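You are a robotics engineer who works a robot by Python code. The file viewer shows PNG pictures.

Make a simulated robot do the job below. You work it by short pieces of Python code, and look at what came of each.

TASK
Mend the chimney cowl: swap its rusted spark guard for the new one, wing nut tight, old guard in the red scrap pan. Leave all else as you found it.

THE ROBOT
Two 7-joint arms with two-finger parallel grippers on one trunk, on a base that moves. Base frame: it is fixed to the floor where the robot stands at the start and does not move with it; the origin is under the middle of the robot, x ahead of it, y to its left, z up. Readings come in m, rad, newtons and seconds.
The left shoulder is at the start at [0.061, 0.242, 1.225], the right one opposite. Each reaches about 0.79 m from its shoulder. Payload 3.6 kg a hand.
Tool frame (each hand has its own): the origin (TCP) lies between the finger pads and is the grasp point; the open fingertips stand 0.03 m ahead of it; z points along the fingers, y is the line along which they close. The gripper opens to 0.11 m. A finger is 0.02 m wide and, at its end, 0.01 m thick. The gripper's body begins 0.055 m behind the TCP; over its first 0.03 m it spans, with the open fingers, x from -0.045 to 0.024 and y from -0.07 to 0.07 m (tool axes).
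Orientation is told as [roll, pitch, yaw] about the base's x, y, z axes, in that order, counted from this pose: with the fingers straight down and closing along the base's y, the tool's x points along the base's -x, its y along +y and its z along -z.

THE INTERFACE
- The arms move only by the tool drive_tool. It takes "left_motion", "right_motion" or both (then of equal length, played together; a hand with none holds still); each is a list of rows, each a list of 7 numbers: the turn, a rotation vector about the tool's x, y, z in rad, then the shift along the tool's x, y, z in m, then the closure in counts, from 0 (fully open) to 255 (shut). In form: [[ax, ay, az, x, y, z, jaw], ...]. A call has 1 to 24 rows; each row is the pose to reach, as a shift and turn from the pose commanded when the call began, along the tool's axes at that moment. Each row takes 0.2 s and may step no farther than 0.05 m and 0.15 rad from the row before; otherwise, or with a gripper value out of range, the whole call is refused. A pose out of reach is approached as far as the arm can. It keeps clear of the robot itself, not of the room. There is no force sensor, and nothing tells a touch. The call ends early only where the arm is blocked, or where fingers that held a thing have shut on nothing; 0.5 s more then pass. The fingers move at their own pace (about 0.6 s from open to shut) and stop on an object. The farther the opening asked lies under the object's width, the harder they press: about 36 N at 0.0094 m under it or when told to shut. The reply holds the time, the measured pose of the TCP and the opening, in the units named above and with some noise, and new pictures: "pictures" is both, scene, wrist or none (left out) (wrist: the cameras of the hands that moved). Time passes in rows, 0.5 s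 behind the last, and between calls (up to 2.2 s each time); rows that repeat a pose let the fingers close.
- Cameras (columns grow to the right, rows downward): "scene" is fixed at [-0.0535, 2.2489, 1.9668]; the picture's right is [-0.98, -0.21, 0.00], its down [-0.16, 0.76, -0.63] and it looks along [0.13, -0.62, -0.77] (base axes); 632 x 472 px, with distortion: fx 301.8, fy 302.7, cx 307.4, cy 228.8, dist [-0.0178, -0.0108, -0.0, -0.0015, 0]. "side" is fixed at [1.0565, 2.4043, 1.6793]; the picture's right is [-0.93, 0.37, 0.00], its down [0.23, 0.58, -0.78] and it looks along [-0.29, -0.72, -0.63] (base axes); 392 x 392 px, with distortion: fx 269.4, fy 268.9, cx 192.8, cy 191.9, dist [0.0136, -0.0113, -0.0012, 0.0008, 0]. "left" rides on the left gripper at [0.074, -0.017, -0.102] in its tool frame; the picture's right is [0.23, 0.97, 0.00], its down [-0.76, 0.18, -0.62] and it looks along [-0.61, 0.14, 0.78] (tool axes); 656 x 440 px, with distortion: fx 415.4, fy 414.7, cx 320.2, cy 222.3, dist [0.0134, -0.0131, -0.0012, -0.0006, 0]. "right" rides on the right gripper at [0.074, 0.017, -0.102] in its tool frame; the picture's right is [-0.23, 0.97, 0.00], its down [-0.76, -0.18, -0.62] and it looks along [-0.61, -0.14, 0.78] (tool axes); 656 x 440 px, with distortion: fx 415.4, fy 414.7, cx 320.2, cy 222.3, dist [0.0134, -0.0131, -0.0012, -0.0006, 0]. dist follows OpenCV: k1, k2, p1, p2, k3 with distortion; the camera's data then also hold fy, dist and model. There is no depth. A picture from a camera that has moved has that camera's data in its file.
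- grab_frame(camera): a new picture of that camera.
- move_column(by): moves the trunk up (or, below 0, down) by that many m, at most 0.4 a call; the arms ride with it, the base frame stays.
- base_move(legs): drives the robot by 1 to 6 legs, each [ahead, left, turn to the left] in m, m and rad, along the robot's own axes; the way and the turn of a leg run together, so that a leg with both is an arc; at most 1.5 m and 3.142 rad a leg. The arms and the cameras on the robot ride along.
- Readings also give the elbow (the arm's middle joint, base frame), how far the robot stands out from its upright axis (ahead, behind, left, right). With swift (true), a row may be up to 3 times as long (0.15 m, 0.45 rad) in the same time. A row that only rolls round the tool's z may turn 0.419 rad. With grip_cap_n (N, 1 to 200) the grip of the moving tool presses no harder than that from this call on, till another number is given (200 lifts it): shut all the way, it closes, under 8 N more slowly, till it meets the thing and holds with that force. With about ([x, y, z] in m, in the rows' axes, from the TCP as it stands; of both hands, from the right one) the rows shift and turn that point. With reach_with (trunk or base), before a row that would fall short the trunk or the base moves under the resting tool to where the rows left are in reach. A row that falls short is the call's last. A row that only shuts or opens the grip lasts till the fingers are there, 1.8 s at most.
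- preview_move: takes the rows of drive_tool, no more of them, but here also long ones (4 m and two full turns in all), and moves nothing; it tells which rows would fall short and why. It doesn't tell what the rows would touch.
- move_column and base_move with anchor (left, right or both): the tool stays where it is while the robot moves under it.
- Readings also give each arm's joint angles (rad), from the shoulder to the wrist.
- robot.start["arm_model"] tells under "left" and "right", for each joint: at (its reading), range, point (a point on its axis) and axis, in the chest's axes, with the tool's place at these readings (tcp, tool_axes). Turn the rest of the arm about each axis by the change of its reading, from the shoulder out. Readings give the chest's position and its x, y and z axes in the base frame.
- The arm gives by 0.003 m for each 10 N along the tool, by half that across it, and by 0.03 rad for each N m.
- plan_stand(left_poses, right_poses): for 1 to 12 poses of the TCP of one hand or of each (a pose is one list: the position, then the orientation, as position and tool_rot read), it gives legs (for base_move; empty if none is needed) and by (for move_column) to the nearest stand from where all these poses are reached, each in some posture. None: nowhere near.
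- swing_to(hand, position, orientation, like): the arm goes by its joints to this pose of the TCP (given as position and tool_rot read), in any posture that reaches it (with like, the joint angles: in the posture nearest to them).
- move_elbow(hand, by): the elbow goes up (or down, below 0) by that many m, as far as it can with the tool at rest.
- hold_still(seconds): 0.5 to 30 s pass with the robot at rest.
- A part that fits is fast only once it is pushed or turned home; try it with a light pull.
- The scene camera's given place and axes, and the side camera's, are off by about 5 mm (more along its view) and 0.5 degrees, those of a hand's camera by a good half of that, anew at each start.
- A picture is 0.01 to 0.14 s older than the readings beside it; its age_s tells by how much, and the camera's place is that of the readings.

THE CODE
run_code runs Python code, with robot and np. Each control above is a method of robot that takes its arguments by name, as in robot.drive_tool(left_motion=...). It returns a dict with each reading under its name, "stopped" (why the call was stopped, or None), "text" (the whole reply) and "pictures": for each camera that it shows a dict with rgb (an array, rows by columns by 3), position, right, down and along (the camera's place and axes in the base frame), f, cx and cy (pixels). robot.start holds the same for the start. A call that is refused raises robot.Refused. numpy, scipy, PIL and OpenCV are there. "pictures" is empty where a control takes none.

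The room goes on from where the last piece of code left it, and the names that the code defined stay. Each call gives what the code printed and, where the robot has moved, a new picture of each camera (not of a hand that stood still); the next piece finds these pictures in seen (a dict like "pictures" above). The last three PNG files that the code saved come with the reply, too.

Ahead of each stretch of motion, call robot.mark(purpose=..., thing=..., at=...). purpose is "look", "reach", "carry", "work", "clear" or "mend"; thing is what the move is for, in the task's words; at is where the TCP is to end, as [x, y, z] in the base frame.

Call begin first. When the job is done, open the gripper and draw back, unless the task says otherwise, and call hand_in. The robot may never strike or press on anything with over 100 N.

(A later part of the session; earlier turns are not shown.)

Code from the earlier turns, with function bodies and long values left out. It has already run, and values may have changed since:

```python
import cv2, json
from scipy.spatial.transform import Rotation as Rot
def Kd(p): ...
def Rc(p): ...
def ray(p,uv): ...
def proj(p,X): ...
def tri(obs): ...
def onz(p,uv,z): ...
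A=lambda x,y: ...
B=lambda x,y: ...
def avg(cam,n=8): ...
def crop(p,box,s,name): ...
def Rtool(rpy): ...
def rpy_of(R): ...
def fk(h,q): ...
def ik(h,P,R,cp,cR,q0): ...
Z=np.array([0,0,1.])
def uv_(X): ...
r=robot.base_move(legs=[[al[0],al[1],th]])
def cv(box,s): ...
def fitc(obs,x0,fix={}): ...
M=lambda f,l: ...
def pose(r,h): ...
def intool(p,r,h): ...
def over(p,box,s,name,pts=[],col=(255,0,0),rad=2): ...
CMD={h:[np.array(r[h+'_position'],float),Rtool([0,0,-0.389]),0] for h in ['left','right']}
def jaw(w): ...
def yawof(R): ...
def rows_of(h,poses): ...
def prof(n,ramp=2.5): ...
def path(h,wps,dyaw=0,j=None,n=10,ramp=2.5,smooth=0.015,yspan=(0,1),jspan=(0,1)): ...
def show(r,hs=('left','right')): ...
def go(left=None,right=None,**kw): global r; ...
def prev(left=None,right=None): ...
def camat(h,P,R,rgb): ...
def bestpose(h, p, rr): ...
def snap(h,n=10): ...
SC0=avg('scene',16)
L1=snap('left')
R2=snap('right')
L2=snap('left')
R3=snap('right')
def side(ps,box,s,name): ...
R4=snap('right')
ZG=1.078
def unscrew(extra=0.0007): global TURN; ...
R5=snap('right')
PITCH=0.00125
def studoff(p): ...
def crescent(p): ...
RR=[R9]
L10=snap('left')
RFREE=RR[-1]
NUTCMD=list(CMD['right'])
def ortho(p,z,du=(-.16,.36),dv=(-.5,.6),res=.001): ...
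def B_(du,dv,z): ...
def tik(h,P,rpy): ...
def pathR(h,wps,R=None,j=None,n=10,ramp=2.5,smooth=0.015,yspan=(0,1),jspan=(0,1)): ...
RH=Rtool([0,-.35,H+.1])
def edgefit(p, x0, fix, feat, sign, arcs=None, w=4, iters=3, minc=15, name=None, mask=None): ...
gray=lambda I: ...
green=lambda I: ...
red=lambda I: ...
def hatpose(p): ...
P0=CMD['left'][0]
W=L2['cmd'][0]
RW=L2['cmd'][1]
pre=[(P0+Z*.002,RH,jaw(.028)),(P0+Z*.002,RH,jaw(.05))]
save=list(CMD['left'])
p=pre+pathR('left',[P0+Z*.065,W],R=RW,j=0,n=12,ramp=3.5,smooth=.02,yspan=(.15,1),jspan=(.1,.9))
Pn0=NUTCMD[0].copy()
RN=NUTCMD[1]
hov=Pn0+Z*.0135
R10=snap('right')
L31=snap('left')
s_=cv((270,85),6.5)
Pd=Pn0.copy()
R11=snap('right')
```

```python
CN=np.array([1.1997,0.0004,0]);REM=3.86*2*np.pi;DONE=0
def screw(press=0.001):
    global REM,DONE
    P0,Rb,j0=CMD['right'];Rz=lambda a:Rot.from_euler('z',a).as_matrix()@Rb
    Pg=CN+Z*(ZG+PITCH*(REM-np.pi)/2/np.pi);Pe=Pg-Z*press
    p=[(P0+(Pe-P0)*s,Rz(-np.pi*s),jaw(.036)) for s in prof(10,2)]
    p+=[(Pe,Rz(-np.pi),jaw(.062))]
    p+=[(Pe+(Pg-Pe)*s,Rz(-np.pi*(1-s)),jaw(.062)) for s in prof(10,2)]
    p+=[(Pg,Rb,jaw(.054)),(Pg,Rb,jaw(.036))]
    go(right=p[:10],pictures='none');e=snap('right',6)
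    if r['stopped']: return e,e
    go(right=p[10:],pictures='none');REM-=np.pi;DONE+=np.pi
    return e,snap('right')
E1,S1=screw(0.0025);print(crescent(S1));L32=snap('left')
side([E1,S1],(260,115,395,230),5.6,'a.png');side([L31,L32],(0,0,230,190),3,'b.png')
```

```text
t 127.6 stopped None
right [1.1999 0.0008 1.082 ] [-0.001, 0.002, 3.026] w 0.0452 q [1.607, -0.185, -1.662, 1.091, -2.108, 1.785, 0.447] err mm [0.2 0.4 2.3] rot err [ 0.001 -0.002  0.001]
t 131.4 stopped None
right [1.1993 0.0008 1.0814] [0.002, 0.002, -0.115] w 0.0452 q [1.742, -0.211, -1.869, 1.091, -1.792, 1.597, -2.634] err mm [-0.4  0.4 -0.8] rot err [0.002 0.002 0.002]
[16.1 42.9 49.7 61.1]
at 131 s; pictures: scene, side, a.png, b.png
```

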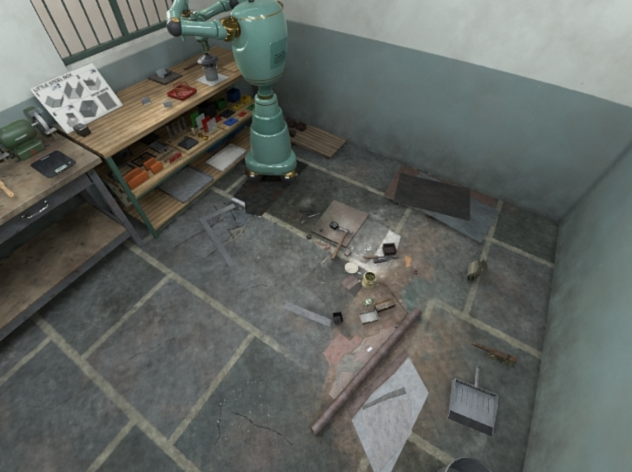

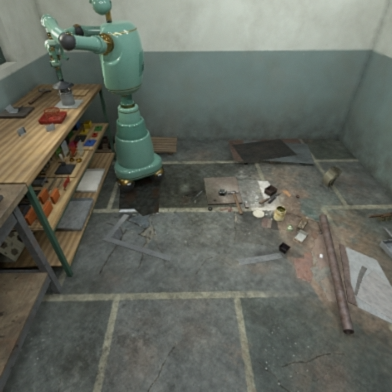

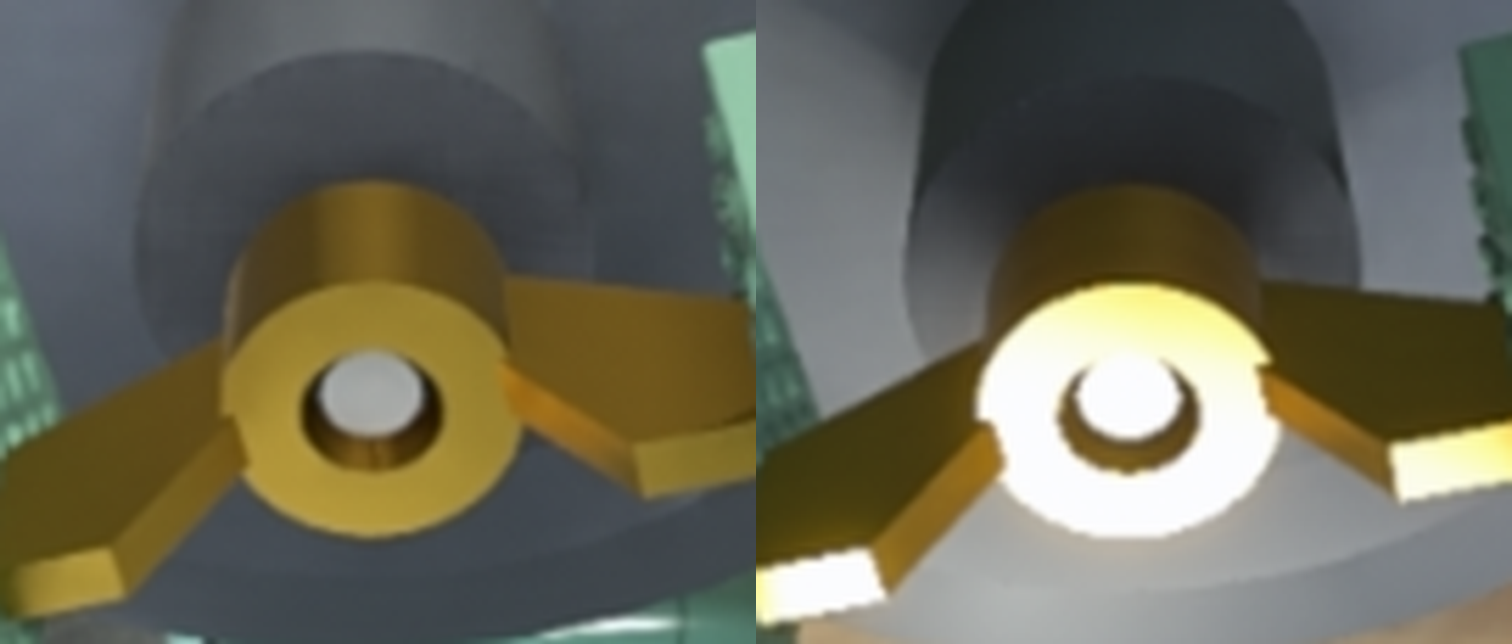

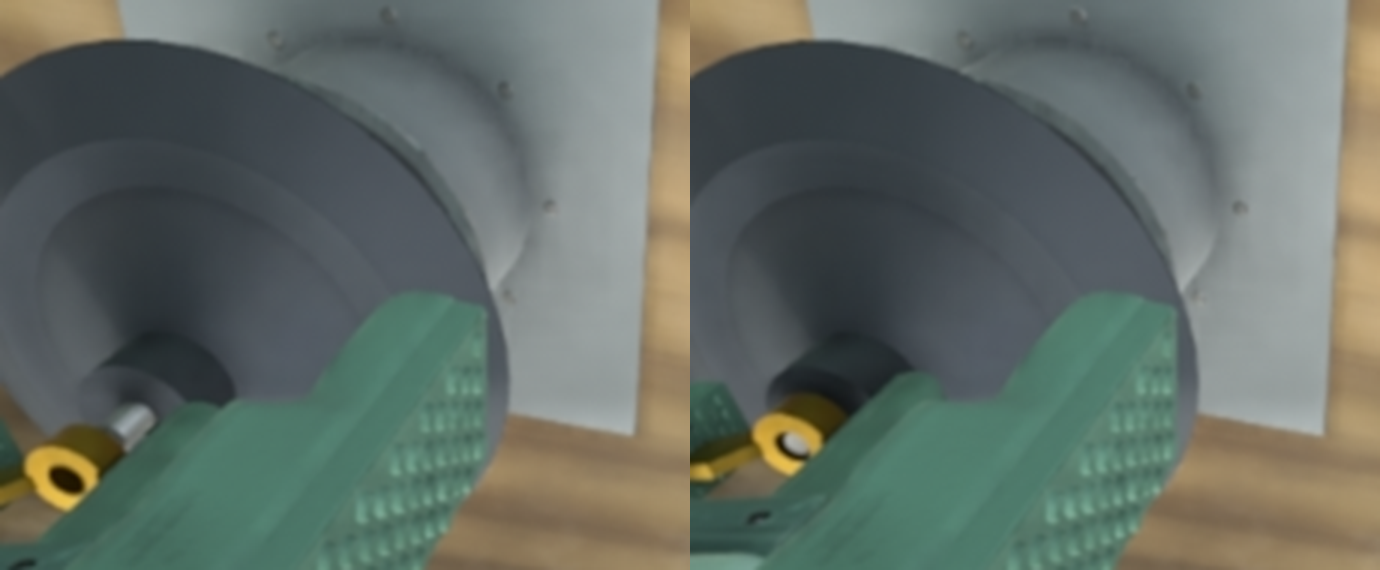

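```python
REM=3.541*2*np.pi
def screw(press=0.001):
    global REM,DONE
    P0,Rb,j0=CMD['right'];Rz=lambda a:Rot.from_euler('z',a).as_matrix()@Rb
    Pg=CN+Z*(ZG+PITCH*(REM-np.pi)/2/np.pi+.0005);Pe=Pg-Z*press
    p=[(P0+(Pe-P0)*s,Rz(-np.pi*s),jaw(.036)) for s in prof(10,2)]
    p+=[(Pe,Rz(-np.pi),jaw(.036)),(Pe,Rz(-np.pi),jaw(.062))]
    p+=[(Pe+(Pg-Pe)*s,Rz(-np.pi*(1-s)),jaw(.062)) for s in prof(10,2)]
    p+=[(Pg,Rb,jaw(.054)),(Pg,Rb,jaw(.036))]
    go(right=p,pictures='none');REM-=np.pi;DONE+=np.pi
    return snap('right')
SS=[S1];last=6.8
for i in range(5):
    x=screw();SS.append(x);c=crescent(x);print(c,studoff(x),'turns left',REM/2/np.pi)
    if r['stopped'] or len(c)<4: break
    t=c[-2]-c[-3];print('crescent',round(t,2))
    if not .5<last-t<1.8: break
    last=t
L33=snap('left');side([R5,SS[-1]],(260,115,395,230),5.6,'a.png');side([L31,L33],(0,0,230,190),3,'b.png')
```

```text
t 137.3 stopped None
right [1.1995 0.0008 1.0817] [0.005, 0.0, -0.116] w 0.0452 q [1.744, -0.208, -1.866, 1.098, -1.796, 1.597, -2.628] err mm [-0.2  0.4 -0.6] rot err [ 0.005 -0.001  0.001]
[13.8 25.8 27.  41.8 47.6 59.3] (array([-2.16, -0.2 ]), array([36.7, 36.4]), 205) turns left 3.041
crescent 5.8
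t 143.3 stopped None
right [1.1998 0.0002 1.0818] [0.002, 0.002, -0.118] w 0.0452 q [1.758, -0.215, -1.888, 1.093, -1.763, 1.581, -2.628] err mm [ 0.1 -0.2  0.1] rot err [ 0.002  0.002 -0.001]
[15.2 27.3 29.3 44.1 48.6 60.3] (array([-1.29, -0.09]), array([38.1, 36.7]), 208) turns left 2.541
crescent 4.5
t 149.2 stopped None
right [1.1996 0.0003 1.0817] [0.002, 0.004, -0.118] w 0.0452 q [1.751, -0.215, -1.885, 1.091, -1.772, 1.585, -2.63] err mm [-0.1 -0.1  0.6] rot err [ 0.002  0.004 -0.001]
[15.1 27.4 30.  45.  48.3 60.3] (array([-0.31, -0.16]), array([38. , 36.8]), 211) turns left 2.041
crescent 3.3
t 155.1 stopped None
right [1.2004 0.0015 1.0811] [0.002, 0.0, -0.118] w 0.0452 q [1.756, -0.215, -1.89, 1.093, -1.765, 1.578, -2.627] err mm [0.7 1.1 0.7] rot err [ 0.002 -0.    -0.001]
[13.  25.5 29.3 44.4 46.7 58.7] (array([ 0.74, -0.1 ]), array([36.1, 36.2]), 217) turns left 1.5409999999999997
crescent 2.3
t 161.0 stopped None
right [1.2003 0.0016 1.0809] [0.002, 0.0, -0.119] w 0.0452 q [1.742, -0.211, -1.874, 1.093, -1.789, 1.588, -2.627] err mm [0.6 1.2 1.1] rot err [ 0.002 -0.    -0.002]
[13.  24.9 30.1 44.9 46.5 58.1] (array([ 1.81, -0.04]), array([35.8, 36.3]), 212) turns left 1.0409999999999997
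crescent 1.6
at 161 s; pictures: scene, side, a.png, b.png
```

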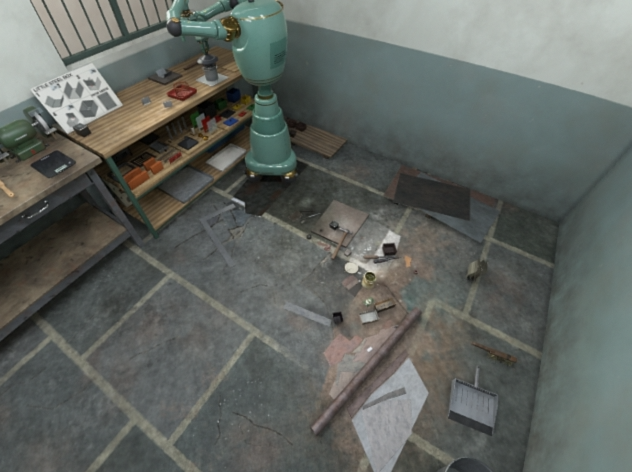

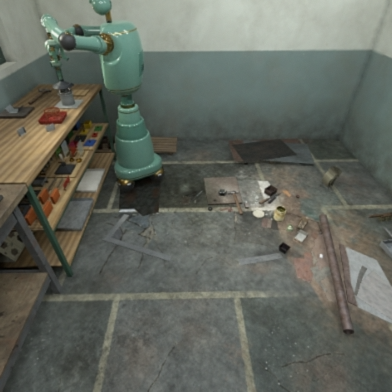

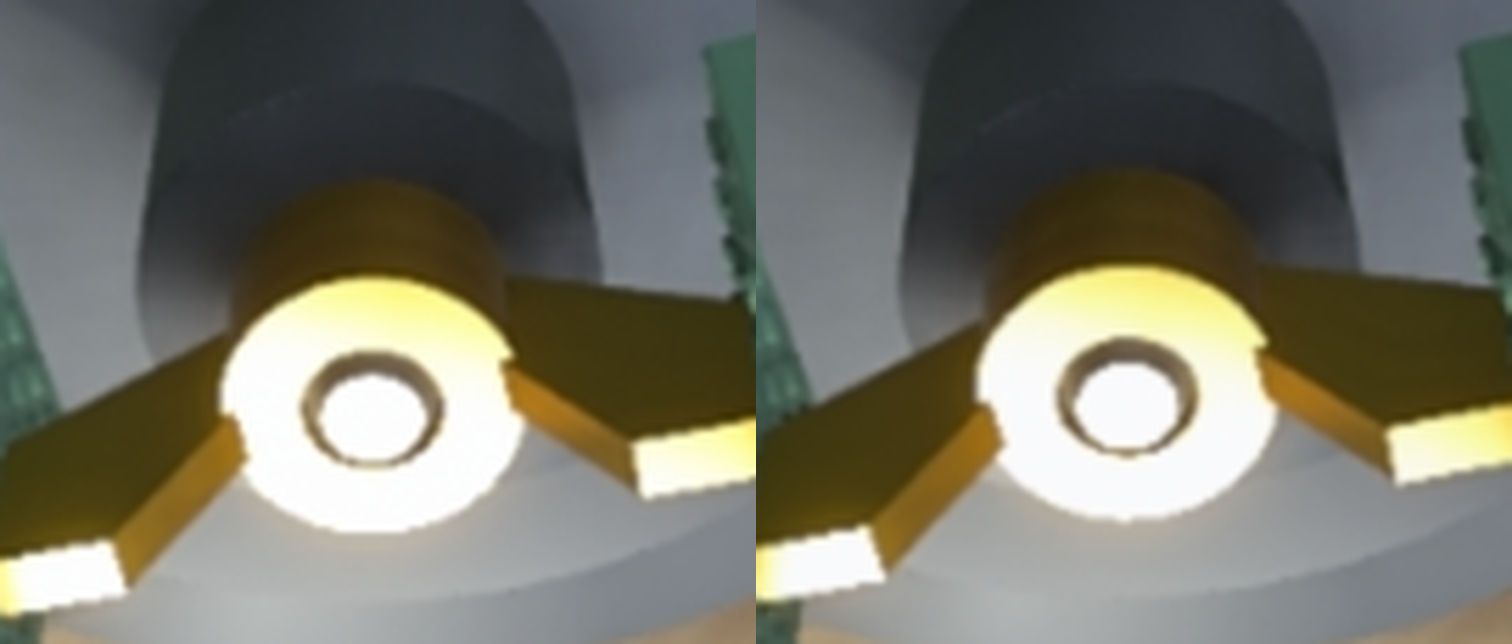

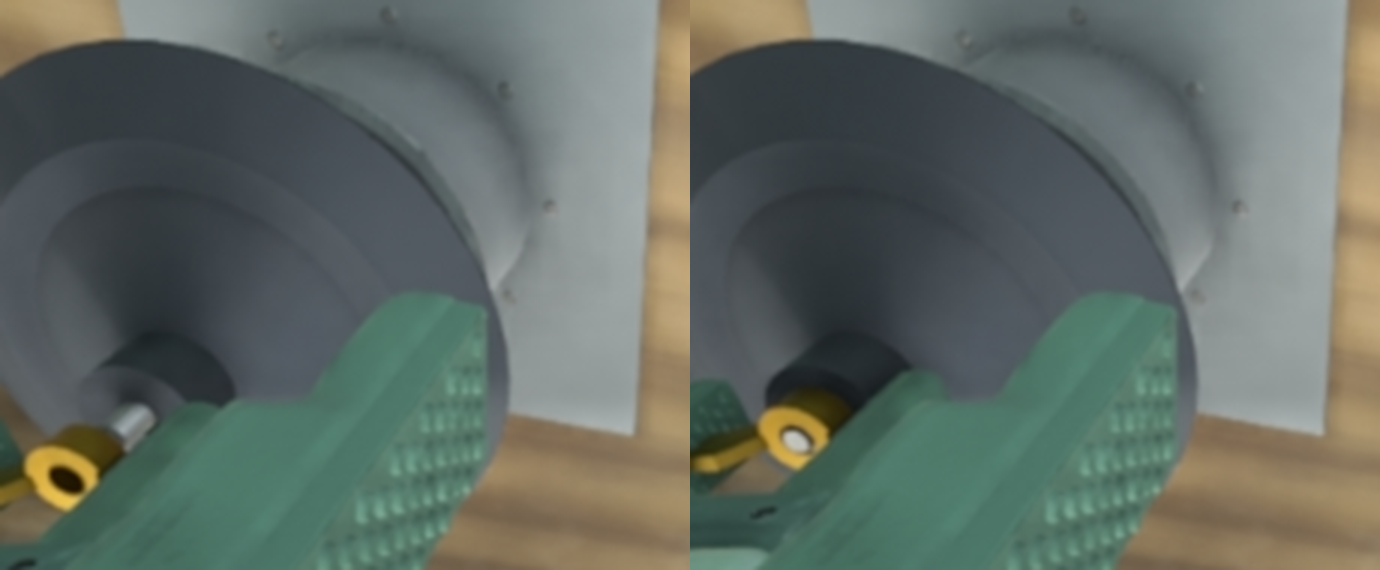

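```python
x=screw();SS.append(x);print(crescent(x),crescent(R4),REM)
L34=snap('left')
Pe=CN+Z*(ZG-.0008)
go(right=path('right',[Pe],dyaw=-3.05,n=10,ramp=2),pictures='none');REM-=3.05
T1=snap('right');L35=snap('left');print(REM,rpy_of(T1['R']))
side([R3,T1],(250,110,400,240),5,'a.png');side([L31,L35],(0,0,230,190),3,'b.png')
```

```text
t 166.9 stopped None
right [1.1996 0.0009 1.0787] [0.003, -0.002, -0.12] w 0.0452 q [1.752, -0.216, -1.895, 1.093, -1.763, 1.571, -2.621] err mm [-0.1  0.5 -0.5] rot err [ 0.003 -0.002 -0.003]
[13.1 25.6 31.1 58.5] [10.4 23.1 28.8 56.1] 3.3992032511841543
t 169.3 stopped None
right [1.2009 0.0001 1.0785] [0.002, -0.003, 3.111] w 0.0452 q [1.625, -0.194, -1.702, 1.08, -2.056, 1.752, 0.37] err mm [ 1.2 -0.3  1.3] rot err [-0.002  0.003 -0.006]
0.3492032511841545 [ 0.0017 -0.0024  3.1108]
at 169 s; pictures: scene, right, side, a.png, b.png
```

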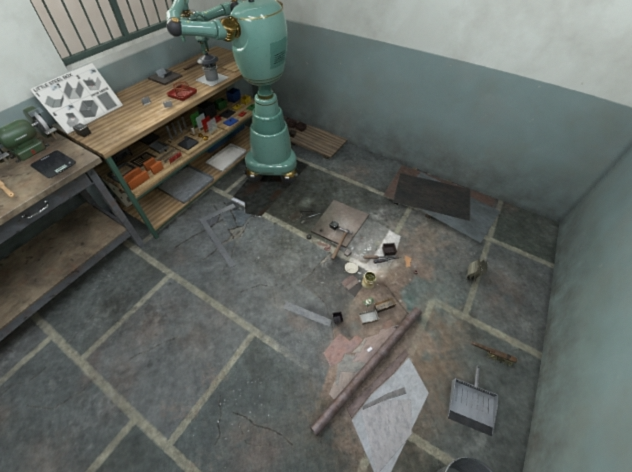

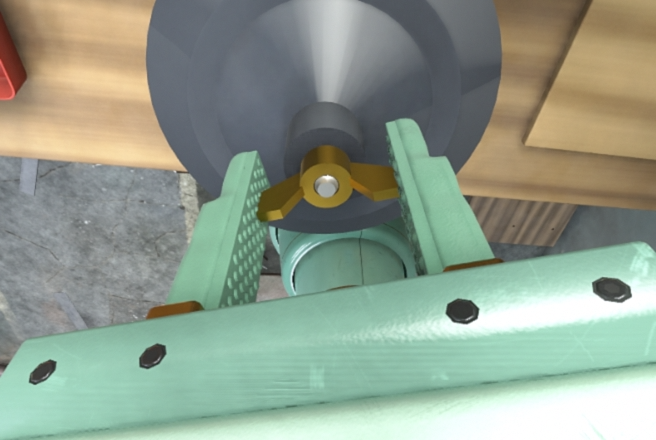

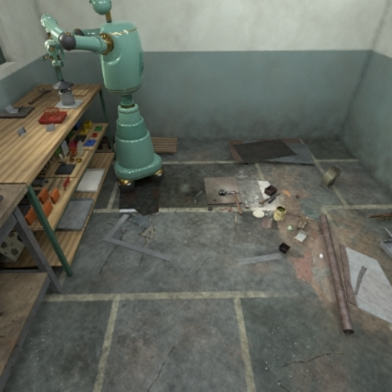

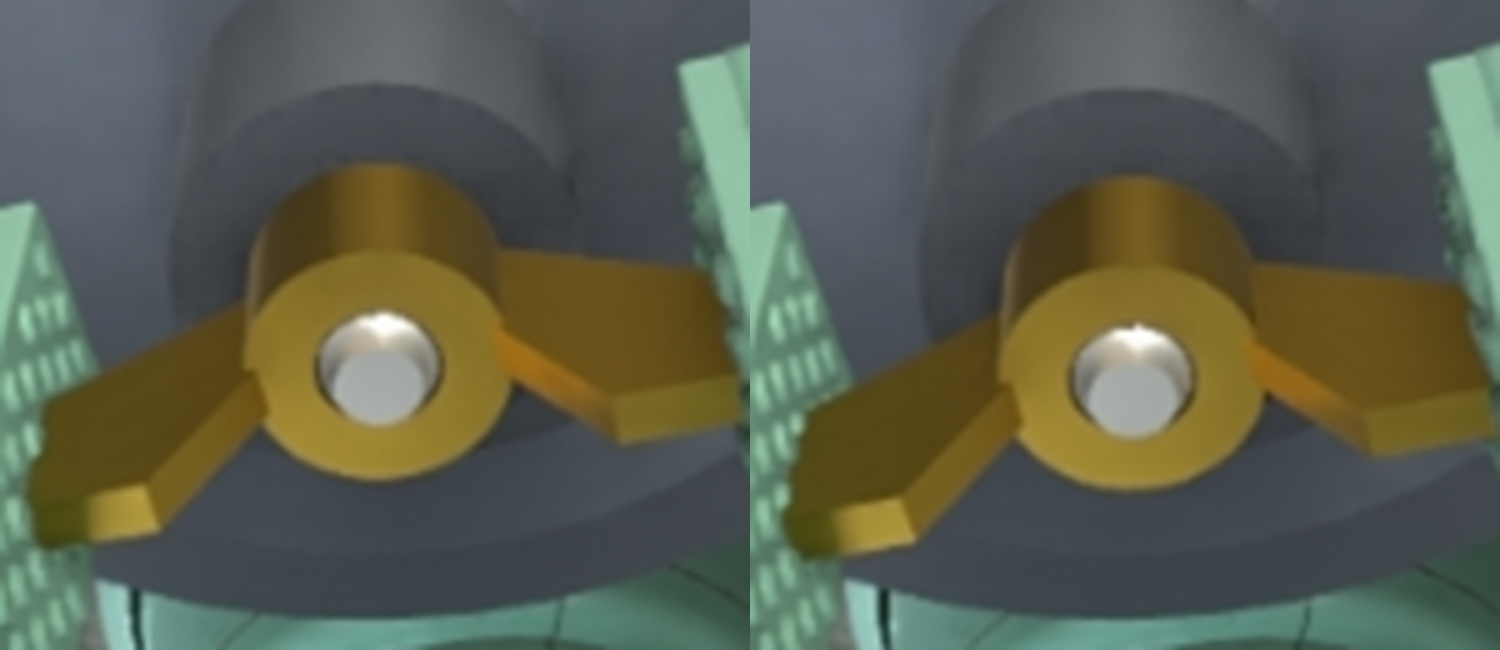

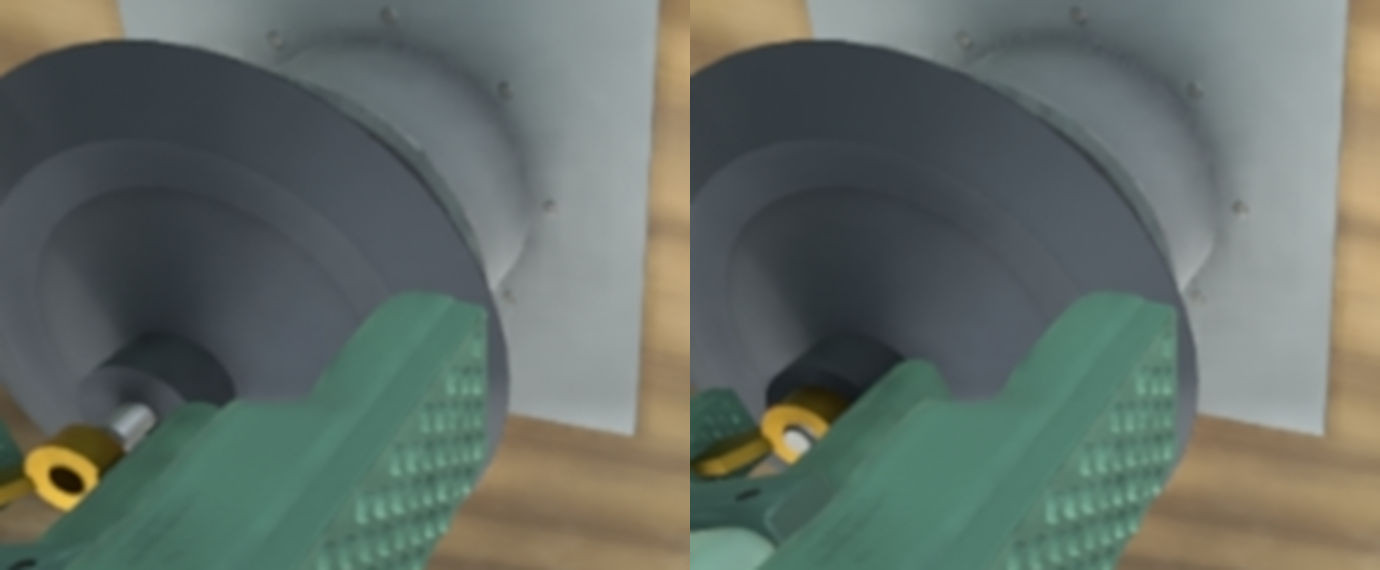

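```python
def lk(a,b,pts,w=21):
    ga=cv2.cvtColor(a['rgb'],cv2.COLOR_RGB2GRAY);gb=cv2.cvtColor(b['rgb'],cv2.COLOR_RGB2GRAY);p0=np.array(pts,np.float32)
    p1,st,er=cv2.calcOpticalFlowPyrLK(ga,gb,p0,None,winSize=(w,w),maxLevel=2);return (p1-p0).round(2).tolist()
TT=[(T1,L35)]
def tighten(d,n=2):
    global REM
    go(right=path('right',[CMD['right'][0]-Z*PITCH*d/2/np.pi],dyaw=-d,n=n,ramp=1.2),pictures='none');REM-=d
    t=snap('right');l=snap('left');TT.append((t,l))
    print('REM',round(REM,3),'yaw lag',round(float(Rot.from_matrix(t['R']@CMD['right'][1].T).as_rotvec()[2]),4),'plate corner, pan corner px',lk(L35,l,[(211,145),(319,168)]),'wings px',lk(T1,t,[(282,216),(375,200)],13))
    side([R2,t],(250,110,400,240),5,'a.png');side([L35,l],(0,0,230,190),3,'b.png')
tighten(0.40,4)
```

```text
t 170.4 stopped None
right [ 1.2009 -0.      1.0785] [0.001, -0.004, 2.716] w 0.0452 q [1.606, -0.192, -1.672, 1.075, -2.098, 1.778, 0.752] err mm [ 1.2 -0.4  1.4] rot err [ 0.001  0.004 -0.001]
REM -0.051 yaw lag -0.0019 plate corner, pan corner px [[0.5, 0.019999999552965164], [0.029999999329447746, 0.30000001192092896]] wings px [[0.6399999856948853, 0.41999998688697815], [-1.909999966621399, -0.8799999952316284]]
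at 170 s; pictures: scene, right, side, a.png, b.png
```

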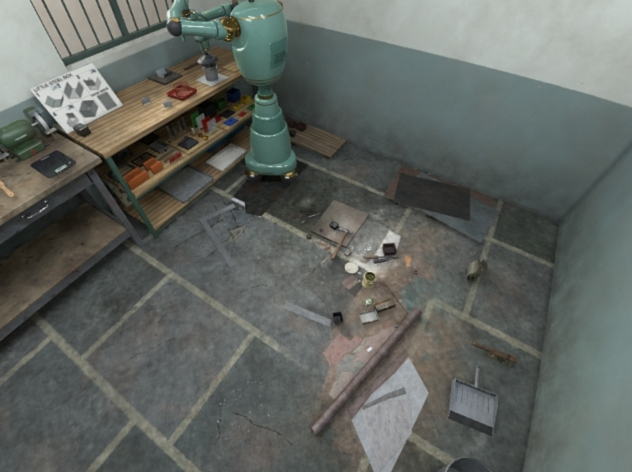

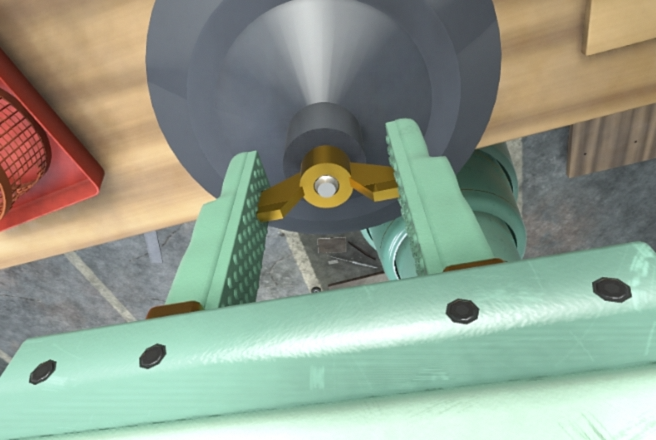

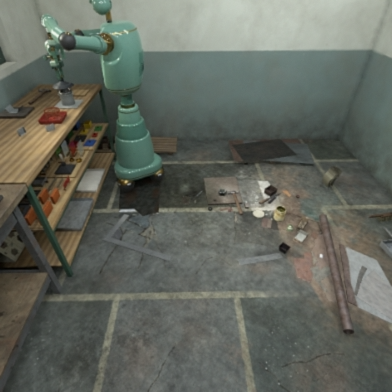

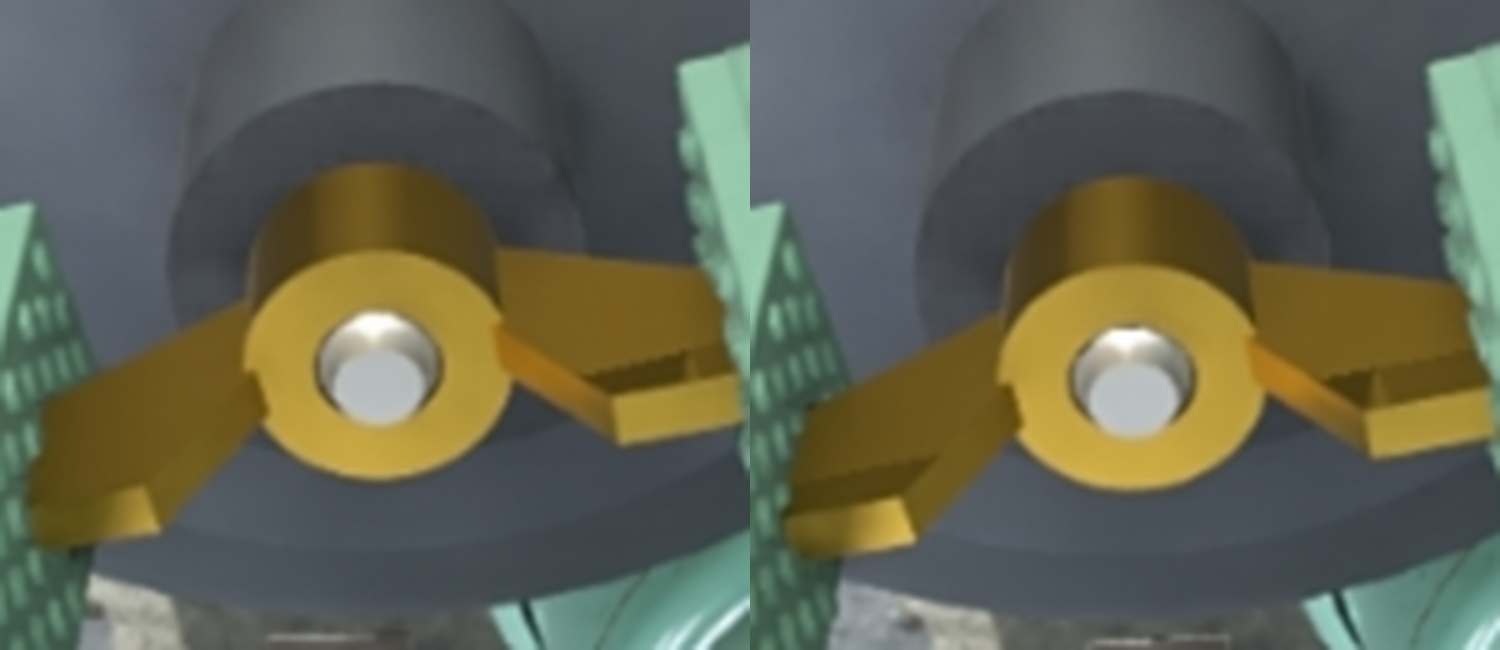

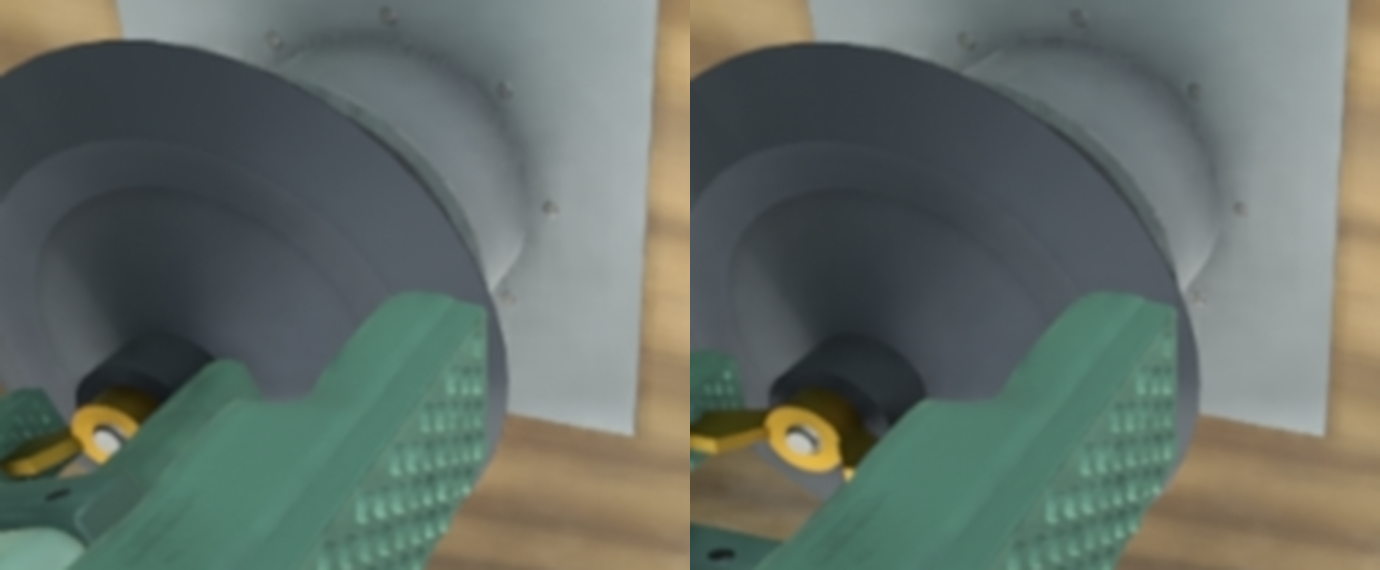

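```python
tighten(0.15,2)
```

```text
t 171.1 stopped None
right [ 1.2008 -0.      1.0784] [0.001, -0.001, 2.571] w 0.0452 q [1.599, -0.19, -1.662, 1.079, -2.115, 1.787, 0.894] err mm [ 1.1 -0.4  1.3] rot err [-0.     0.001  0.004]
REM -0.201 yaw lag 0.004 plate corner, pan corner px [[0.4300000071525574, 0.05000000074505806], [-0.0, 0.2199999988079071]] wings px [[0.75, 0.4699999988079071], [-2.0199999809265137, -0.2800000011920929]]
at 171 s; pictures: scene, right, side, a.png, b.png
```

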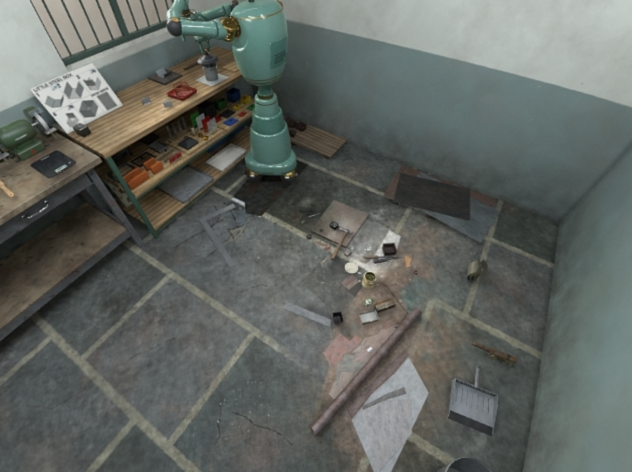

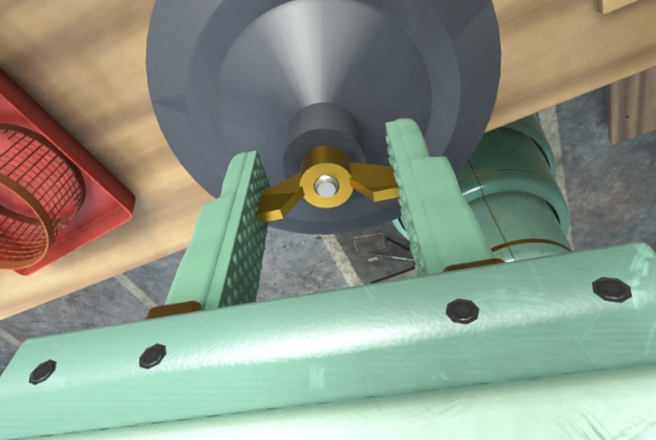

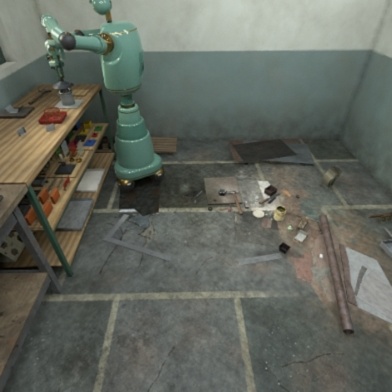

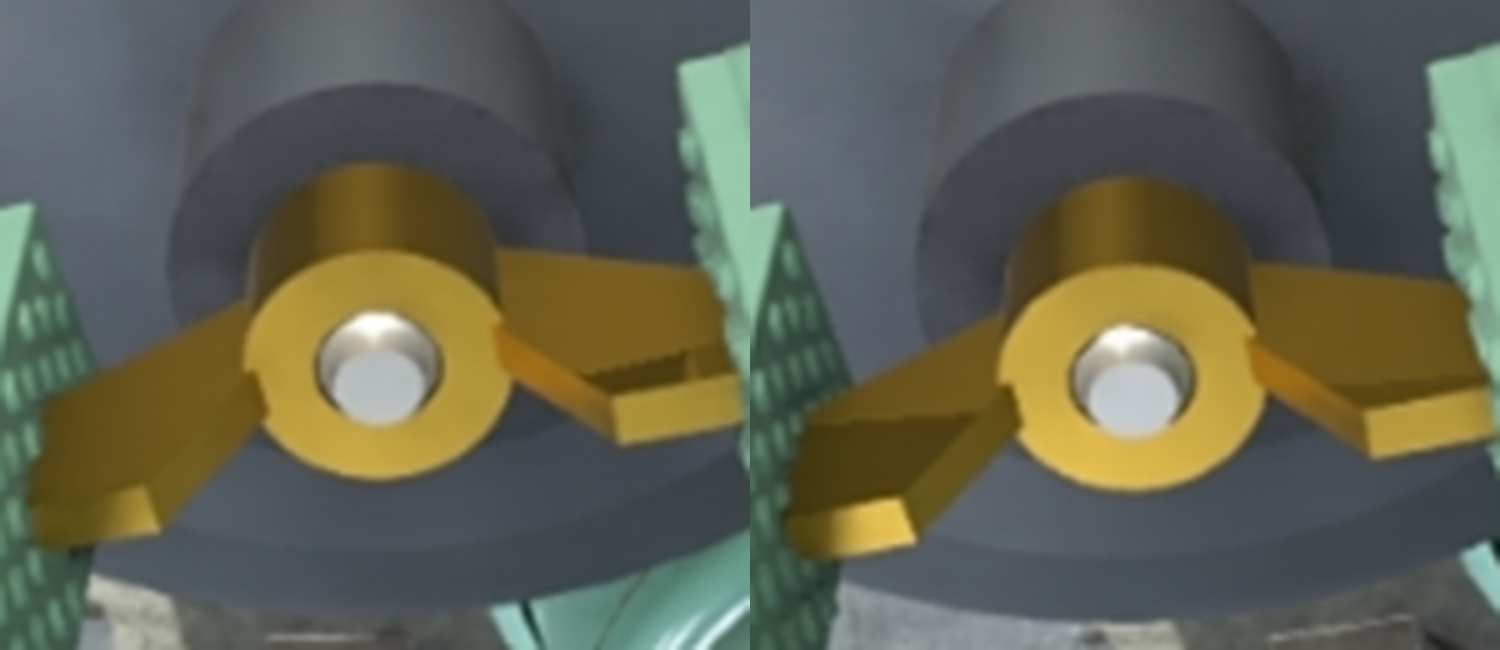

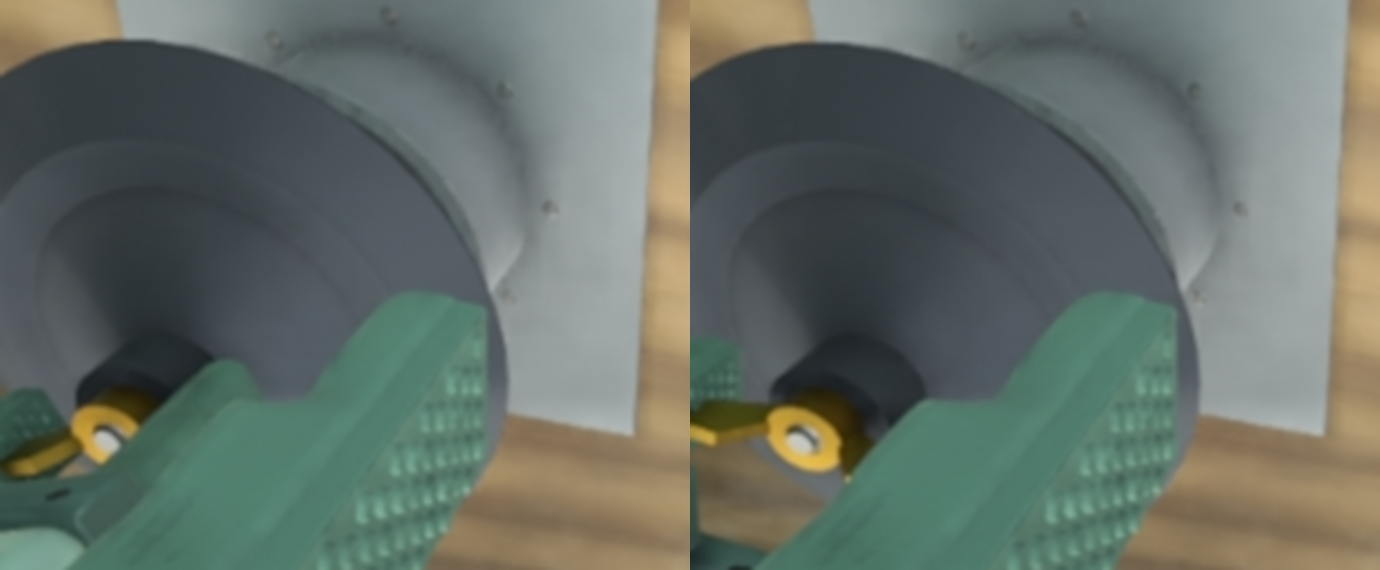

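```python
tighten(0.15,2)
```

```text
t 171.8 stopped None
right [ 1.2007 -0.      1.0783] [0.001, 0.0, 2.43] w 0.0452 q [1.59, -0.188, -1.651, 1.082, -2.133, 1.796, 1.035] err mm [ 1.  -0.4  1.2] rot err [-0.001  0.001  0.013]
REM -0.351 yaw lag 0.0124 plate corner, pan corner px [[0.3499999940395355, -0.17000000178813934], [-0.12999999523162842, 0.41999998688697815]] wings px [[0.9300000071525574, 1.4299999475479126], [-1.8700000047683716, -2.259999990463257]]
at 172 s; pictures: scene, right, side, a.png, b.png
```

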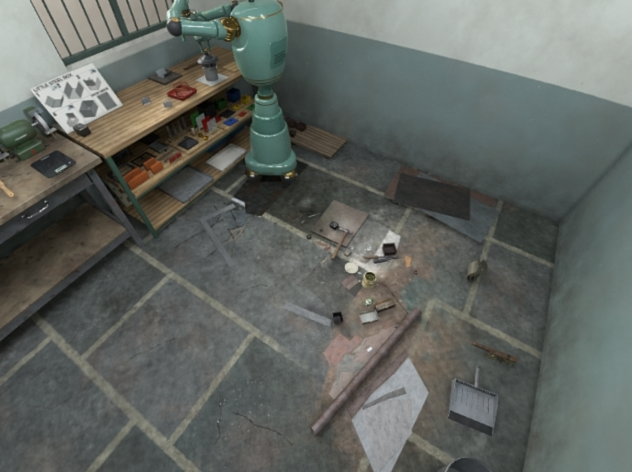

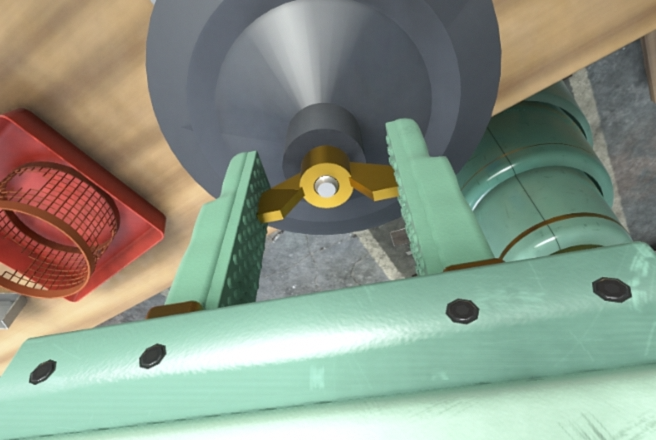

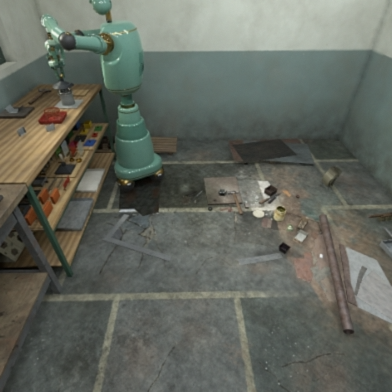

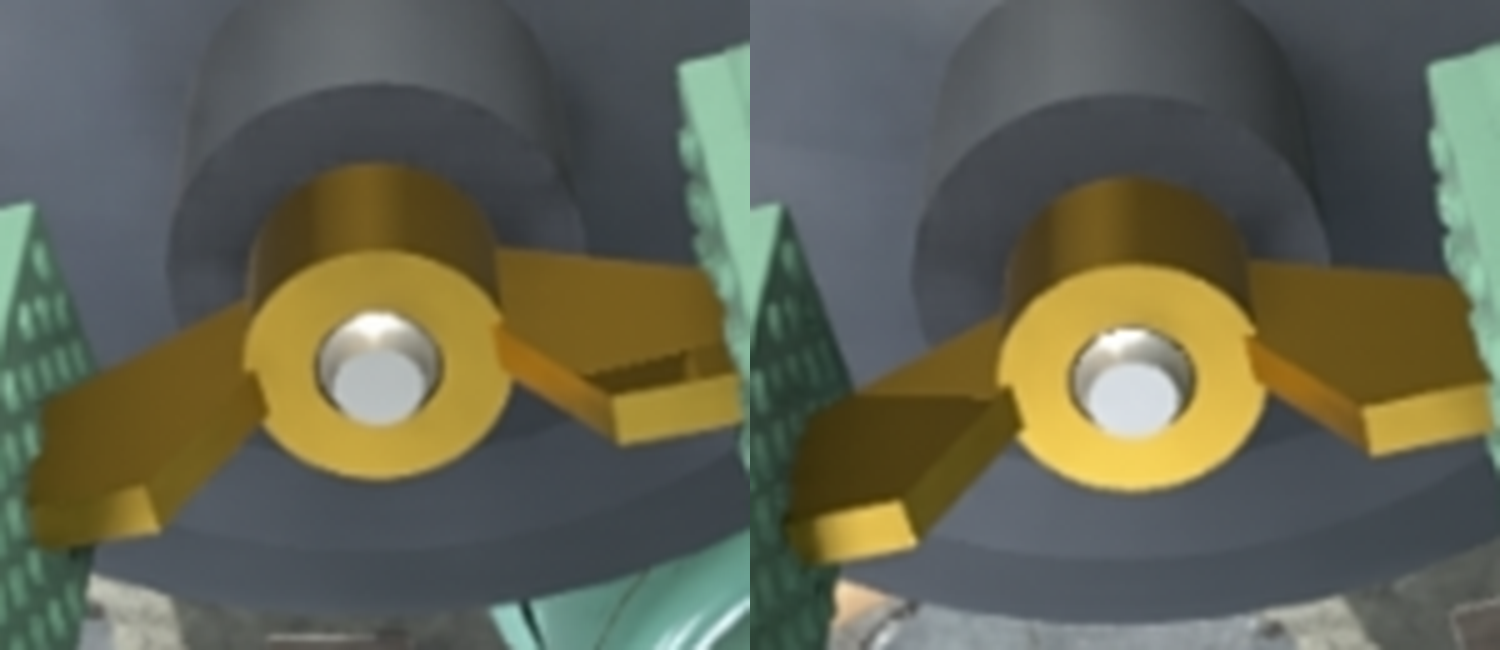

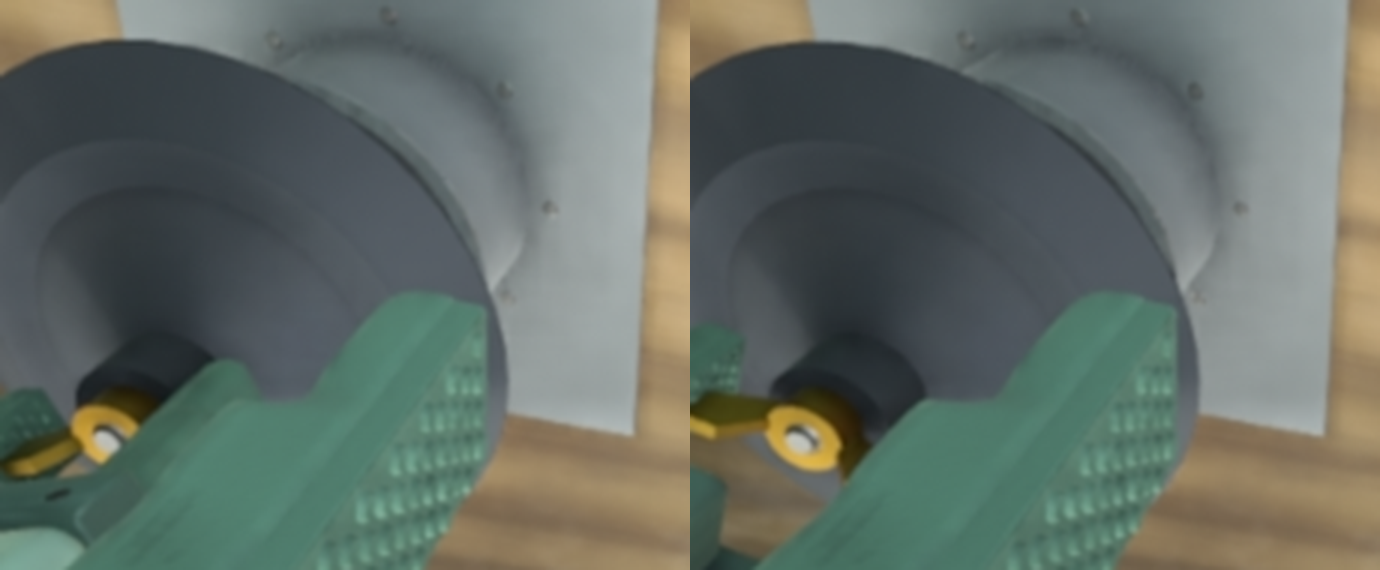

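```python
tighten(0.08,1)
```

```text
t 172.4 stopped None
right [1.2006 0.0001 1.0781] [-0.002, -0.001, 2.351] w 0.0453 q [1.587, -0.187, -1.644, 1.084, -2.142, 1.801, 1.112] err mm [ 0.9 -0.3  1.1] rot err [ 0.002 -0.001  0.014]
REM -0.431 yaw lag 0.0134 plate corner, pan corner px [[0.3199999928474426, 0.10999999940395355], [0.17000000178813934, 0.15000000596046448]] wings px [[-32.84000015258789, -30.440000534057617], [-1.090000033378601, 0.800000011920929]]
at 172 s; pictures: scene, right, side, a.png, b.png
```

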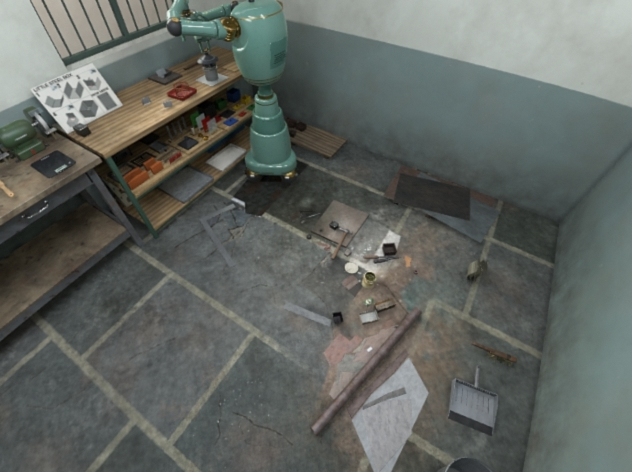

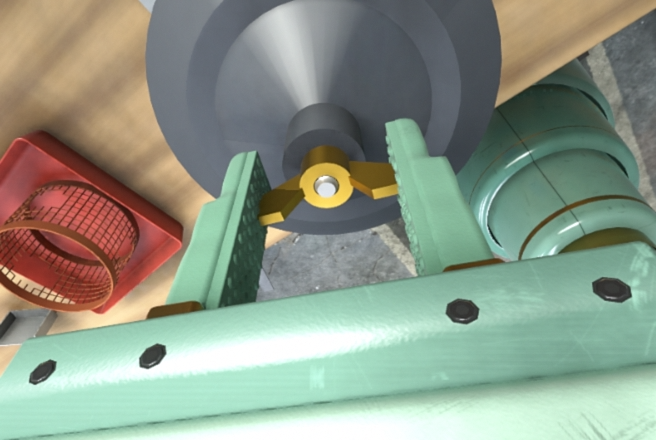

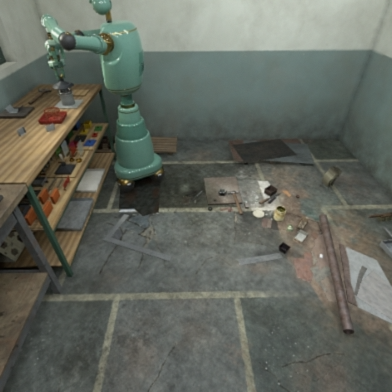

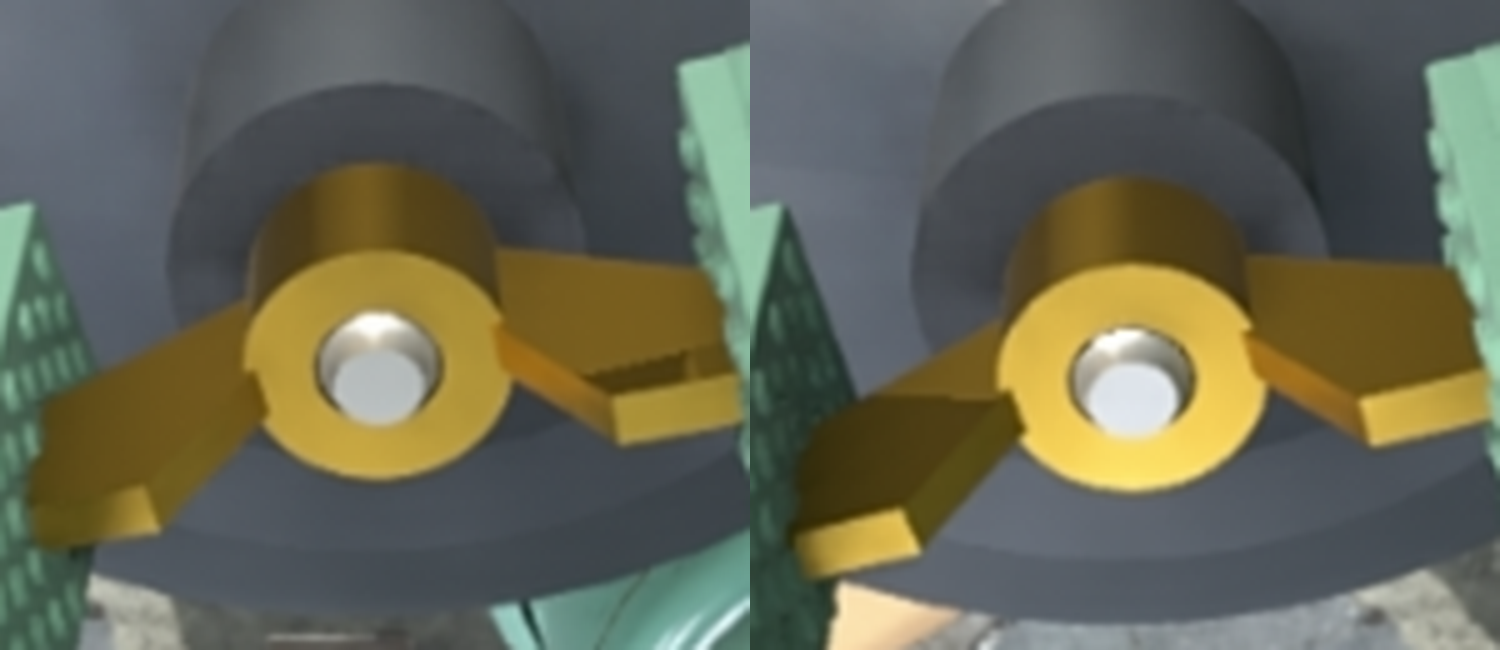

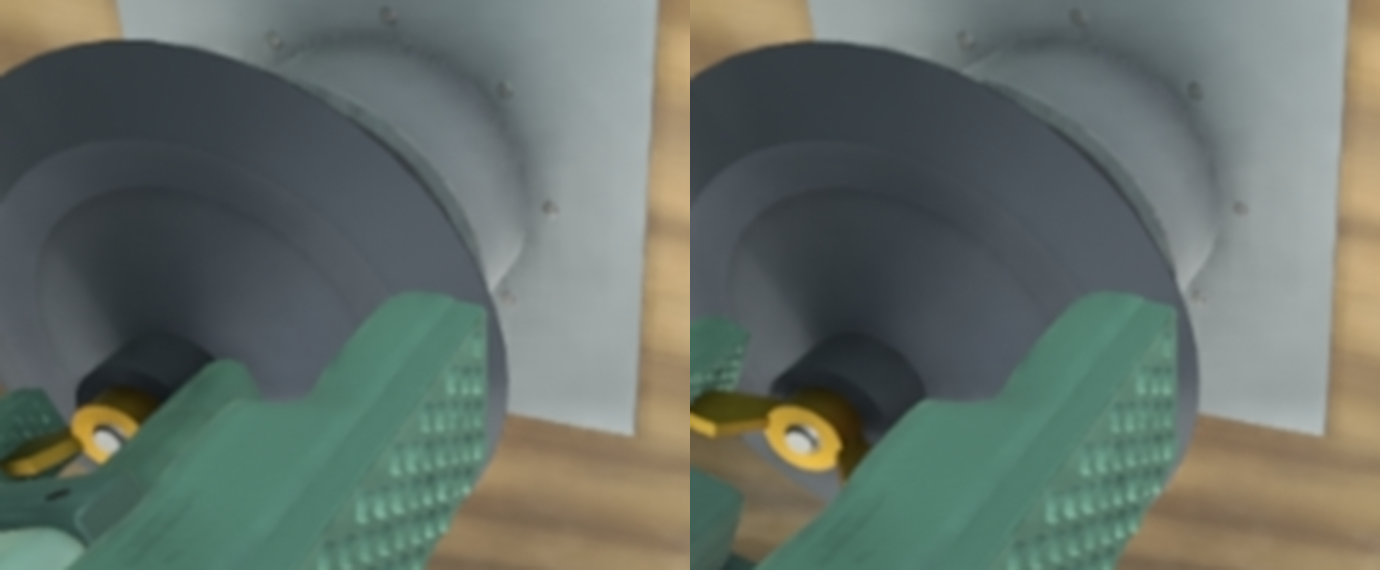

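```python
P0,Rb,_=CMD['right'];END=B_(-0.06,-0.22,1.23)
robot.mark(purpose='clear',thing='wing nut',at=END.tolist())
pre=[(P0,Rb,jaw(.064))]
save=list(CMD['right']);CMD['right']=list(pre[-1])
p=pre+path('right',[P0+Z*.07,END],j=0,n=11,ramp=3.5,smooth=.02,jspan=(0,.6));CMD['right']=save
go(right=p)
LF=snap('left');sc=avg('scene',16);sd=avg('side',16)
side([TT[-1][1],LF],(0,90,110,180),7,'a.png');side([SC0,sc],(135,35,245,120),7,'b.png');side([L1,LF],(0,0,656,300),1.3,'c.png')
```

```text
t 175.4 stopped None
right [ 1.066  -0.1835  1.231 ] [-0.001, -0.004, 2.335] w 0.1101 q [1.902, 0.562, -1.513, 1.89, -1.991, 2.08, 1.061] err mm [0.6 0.4 1. ] rot err [ 0.004  0.002 -0.002]
at 175 s; pictures: scene, right, side, a.png, b.png, c.png
```

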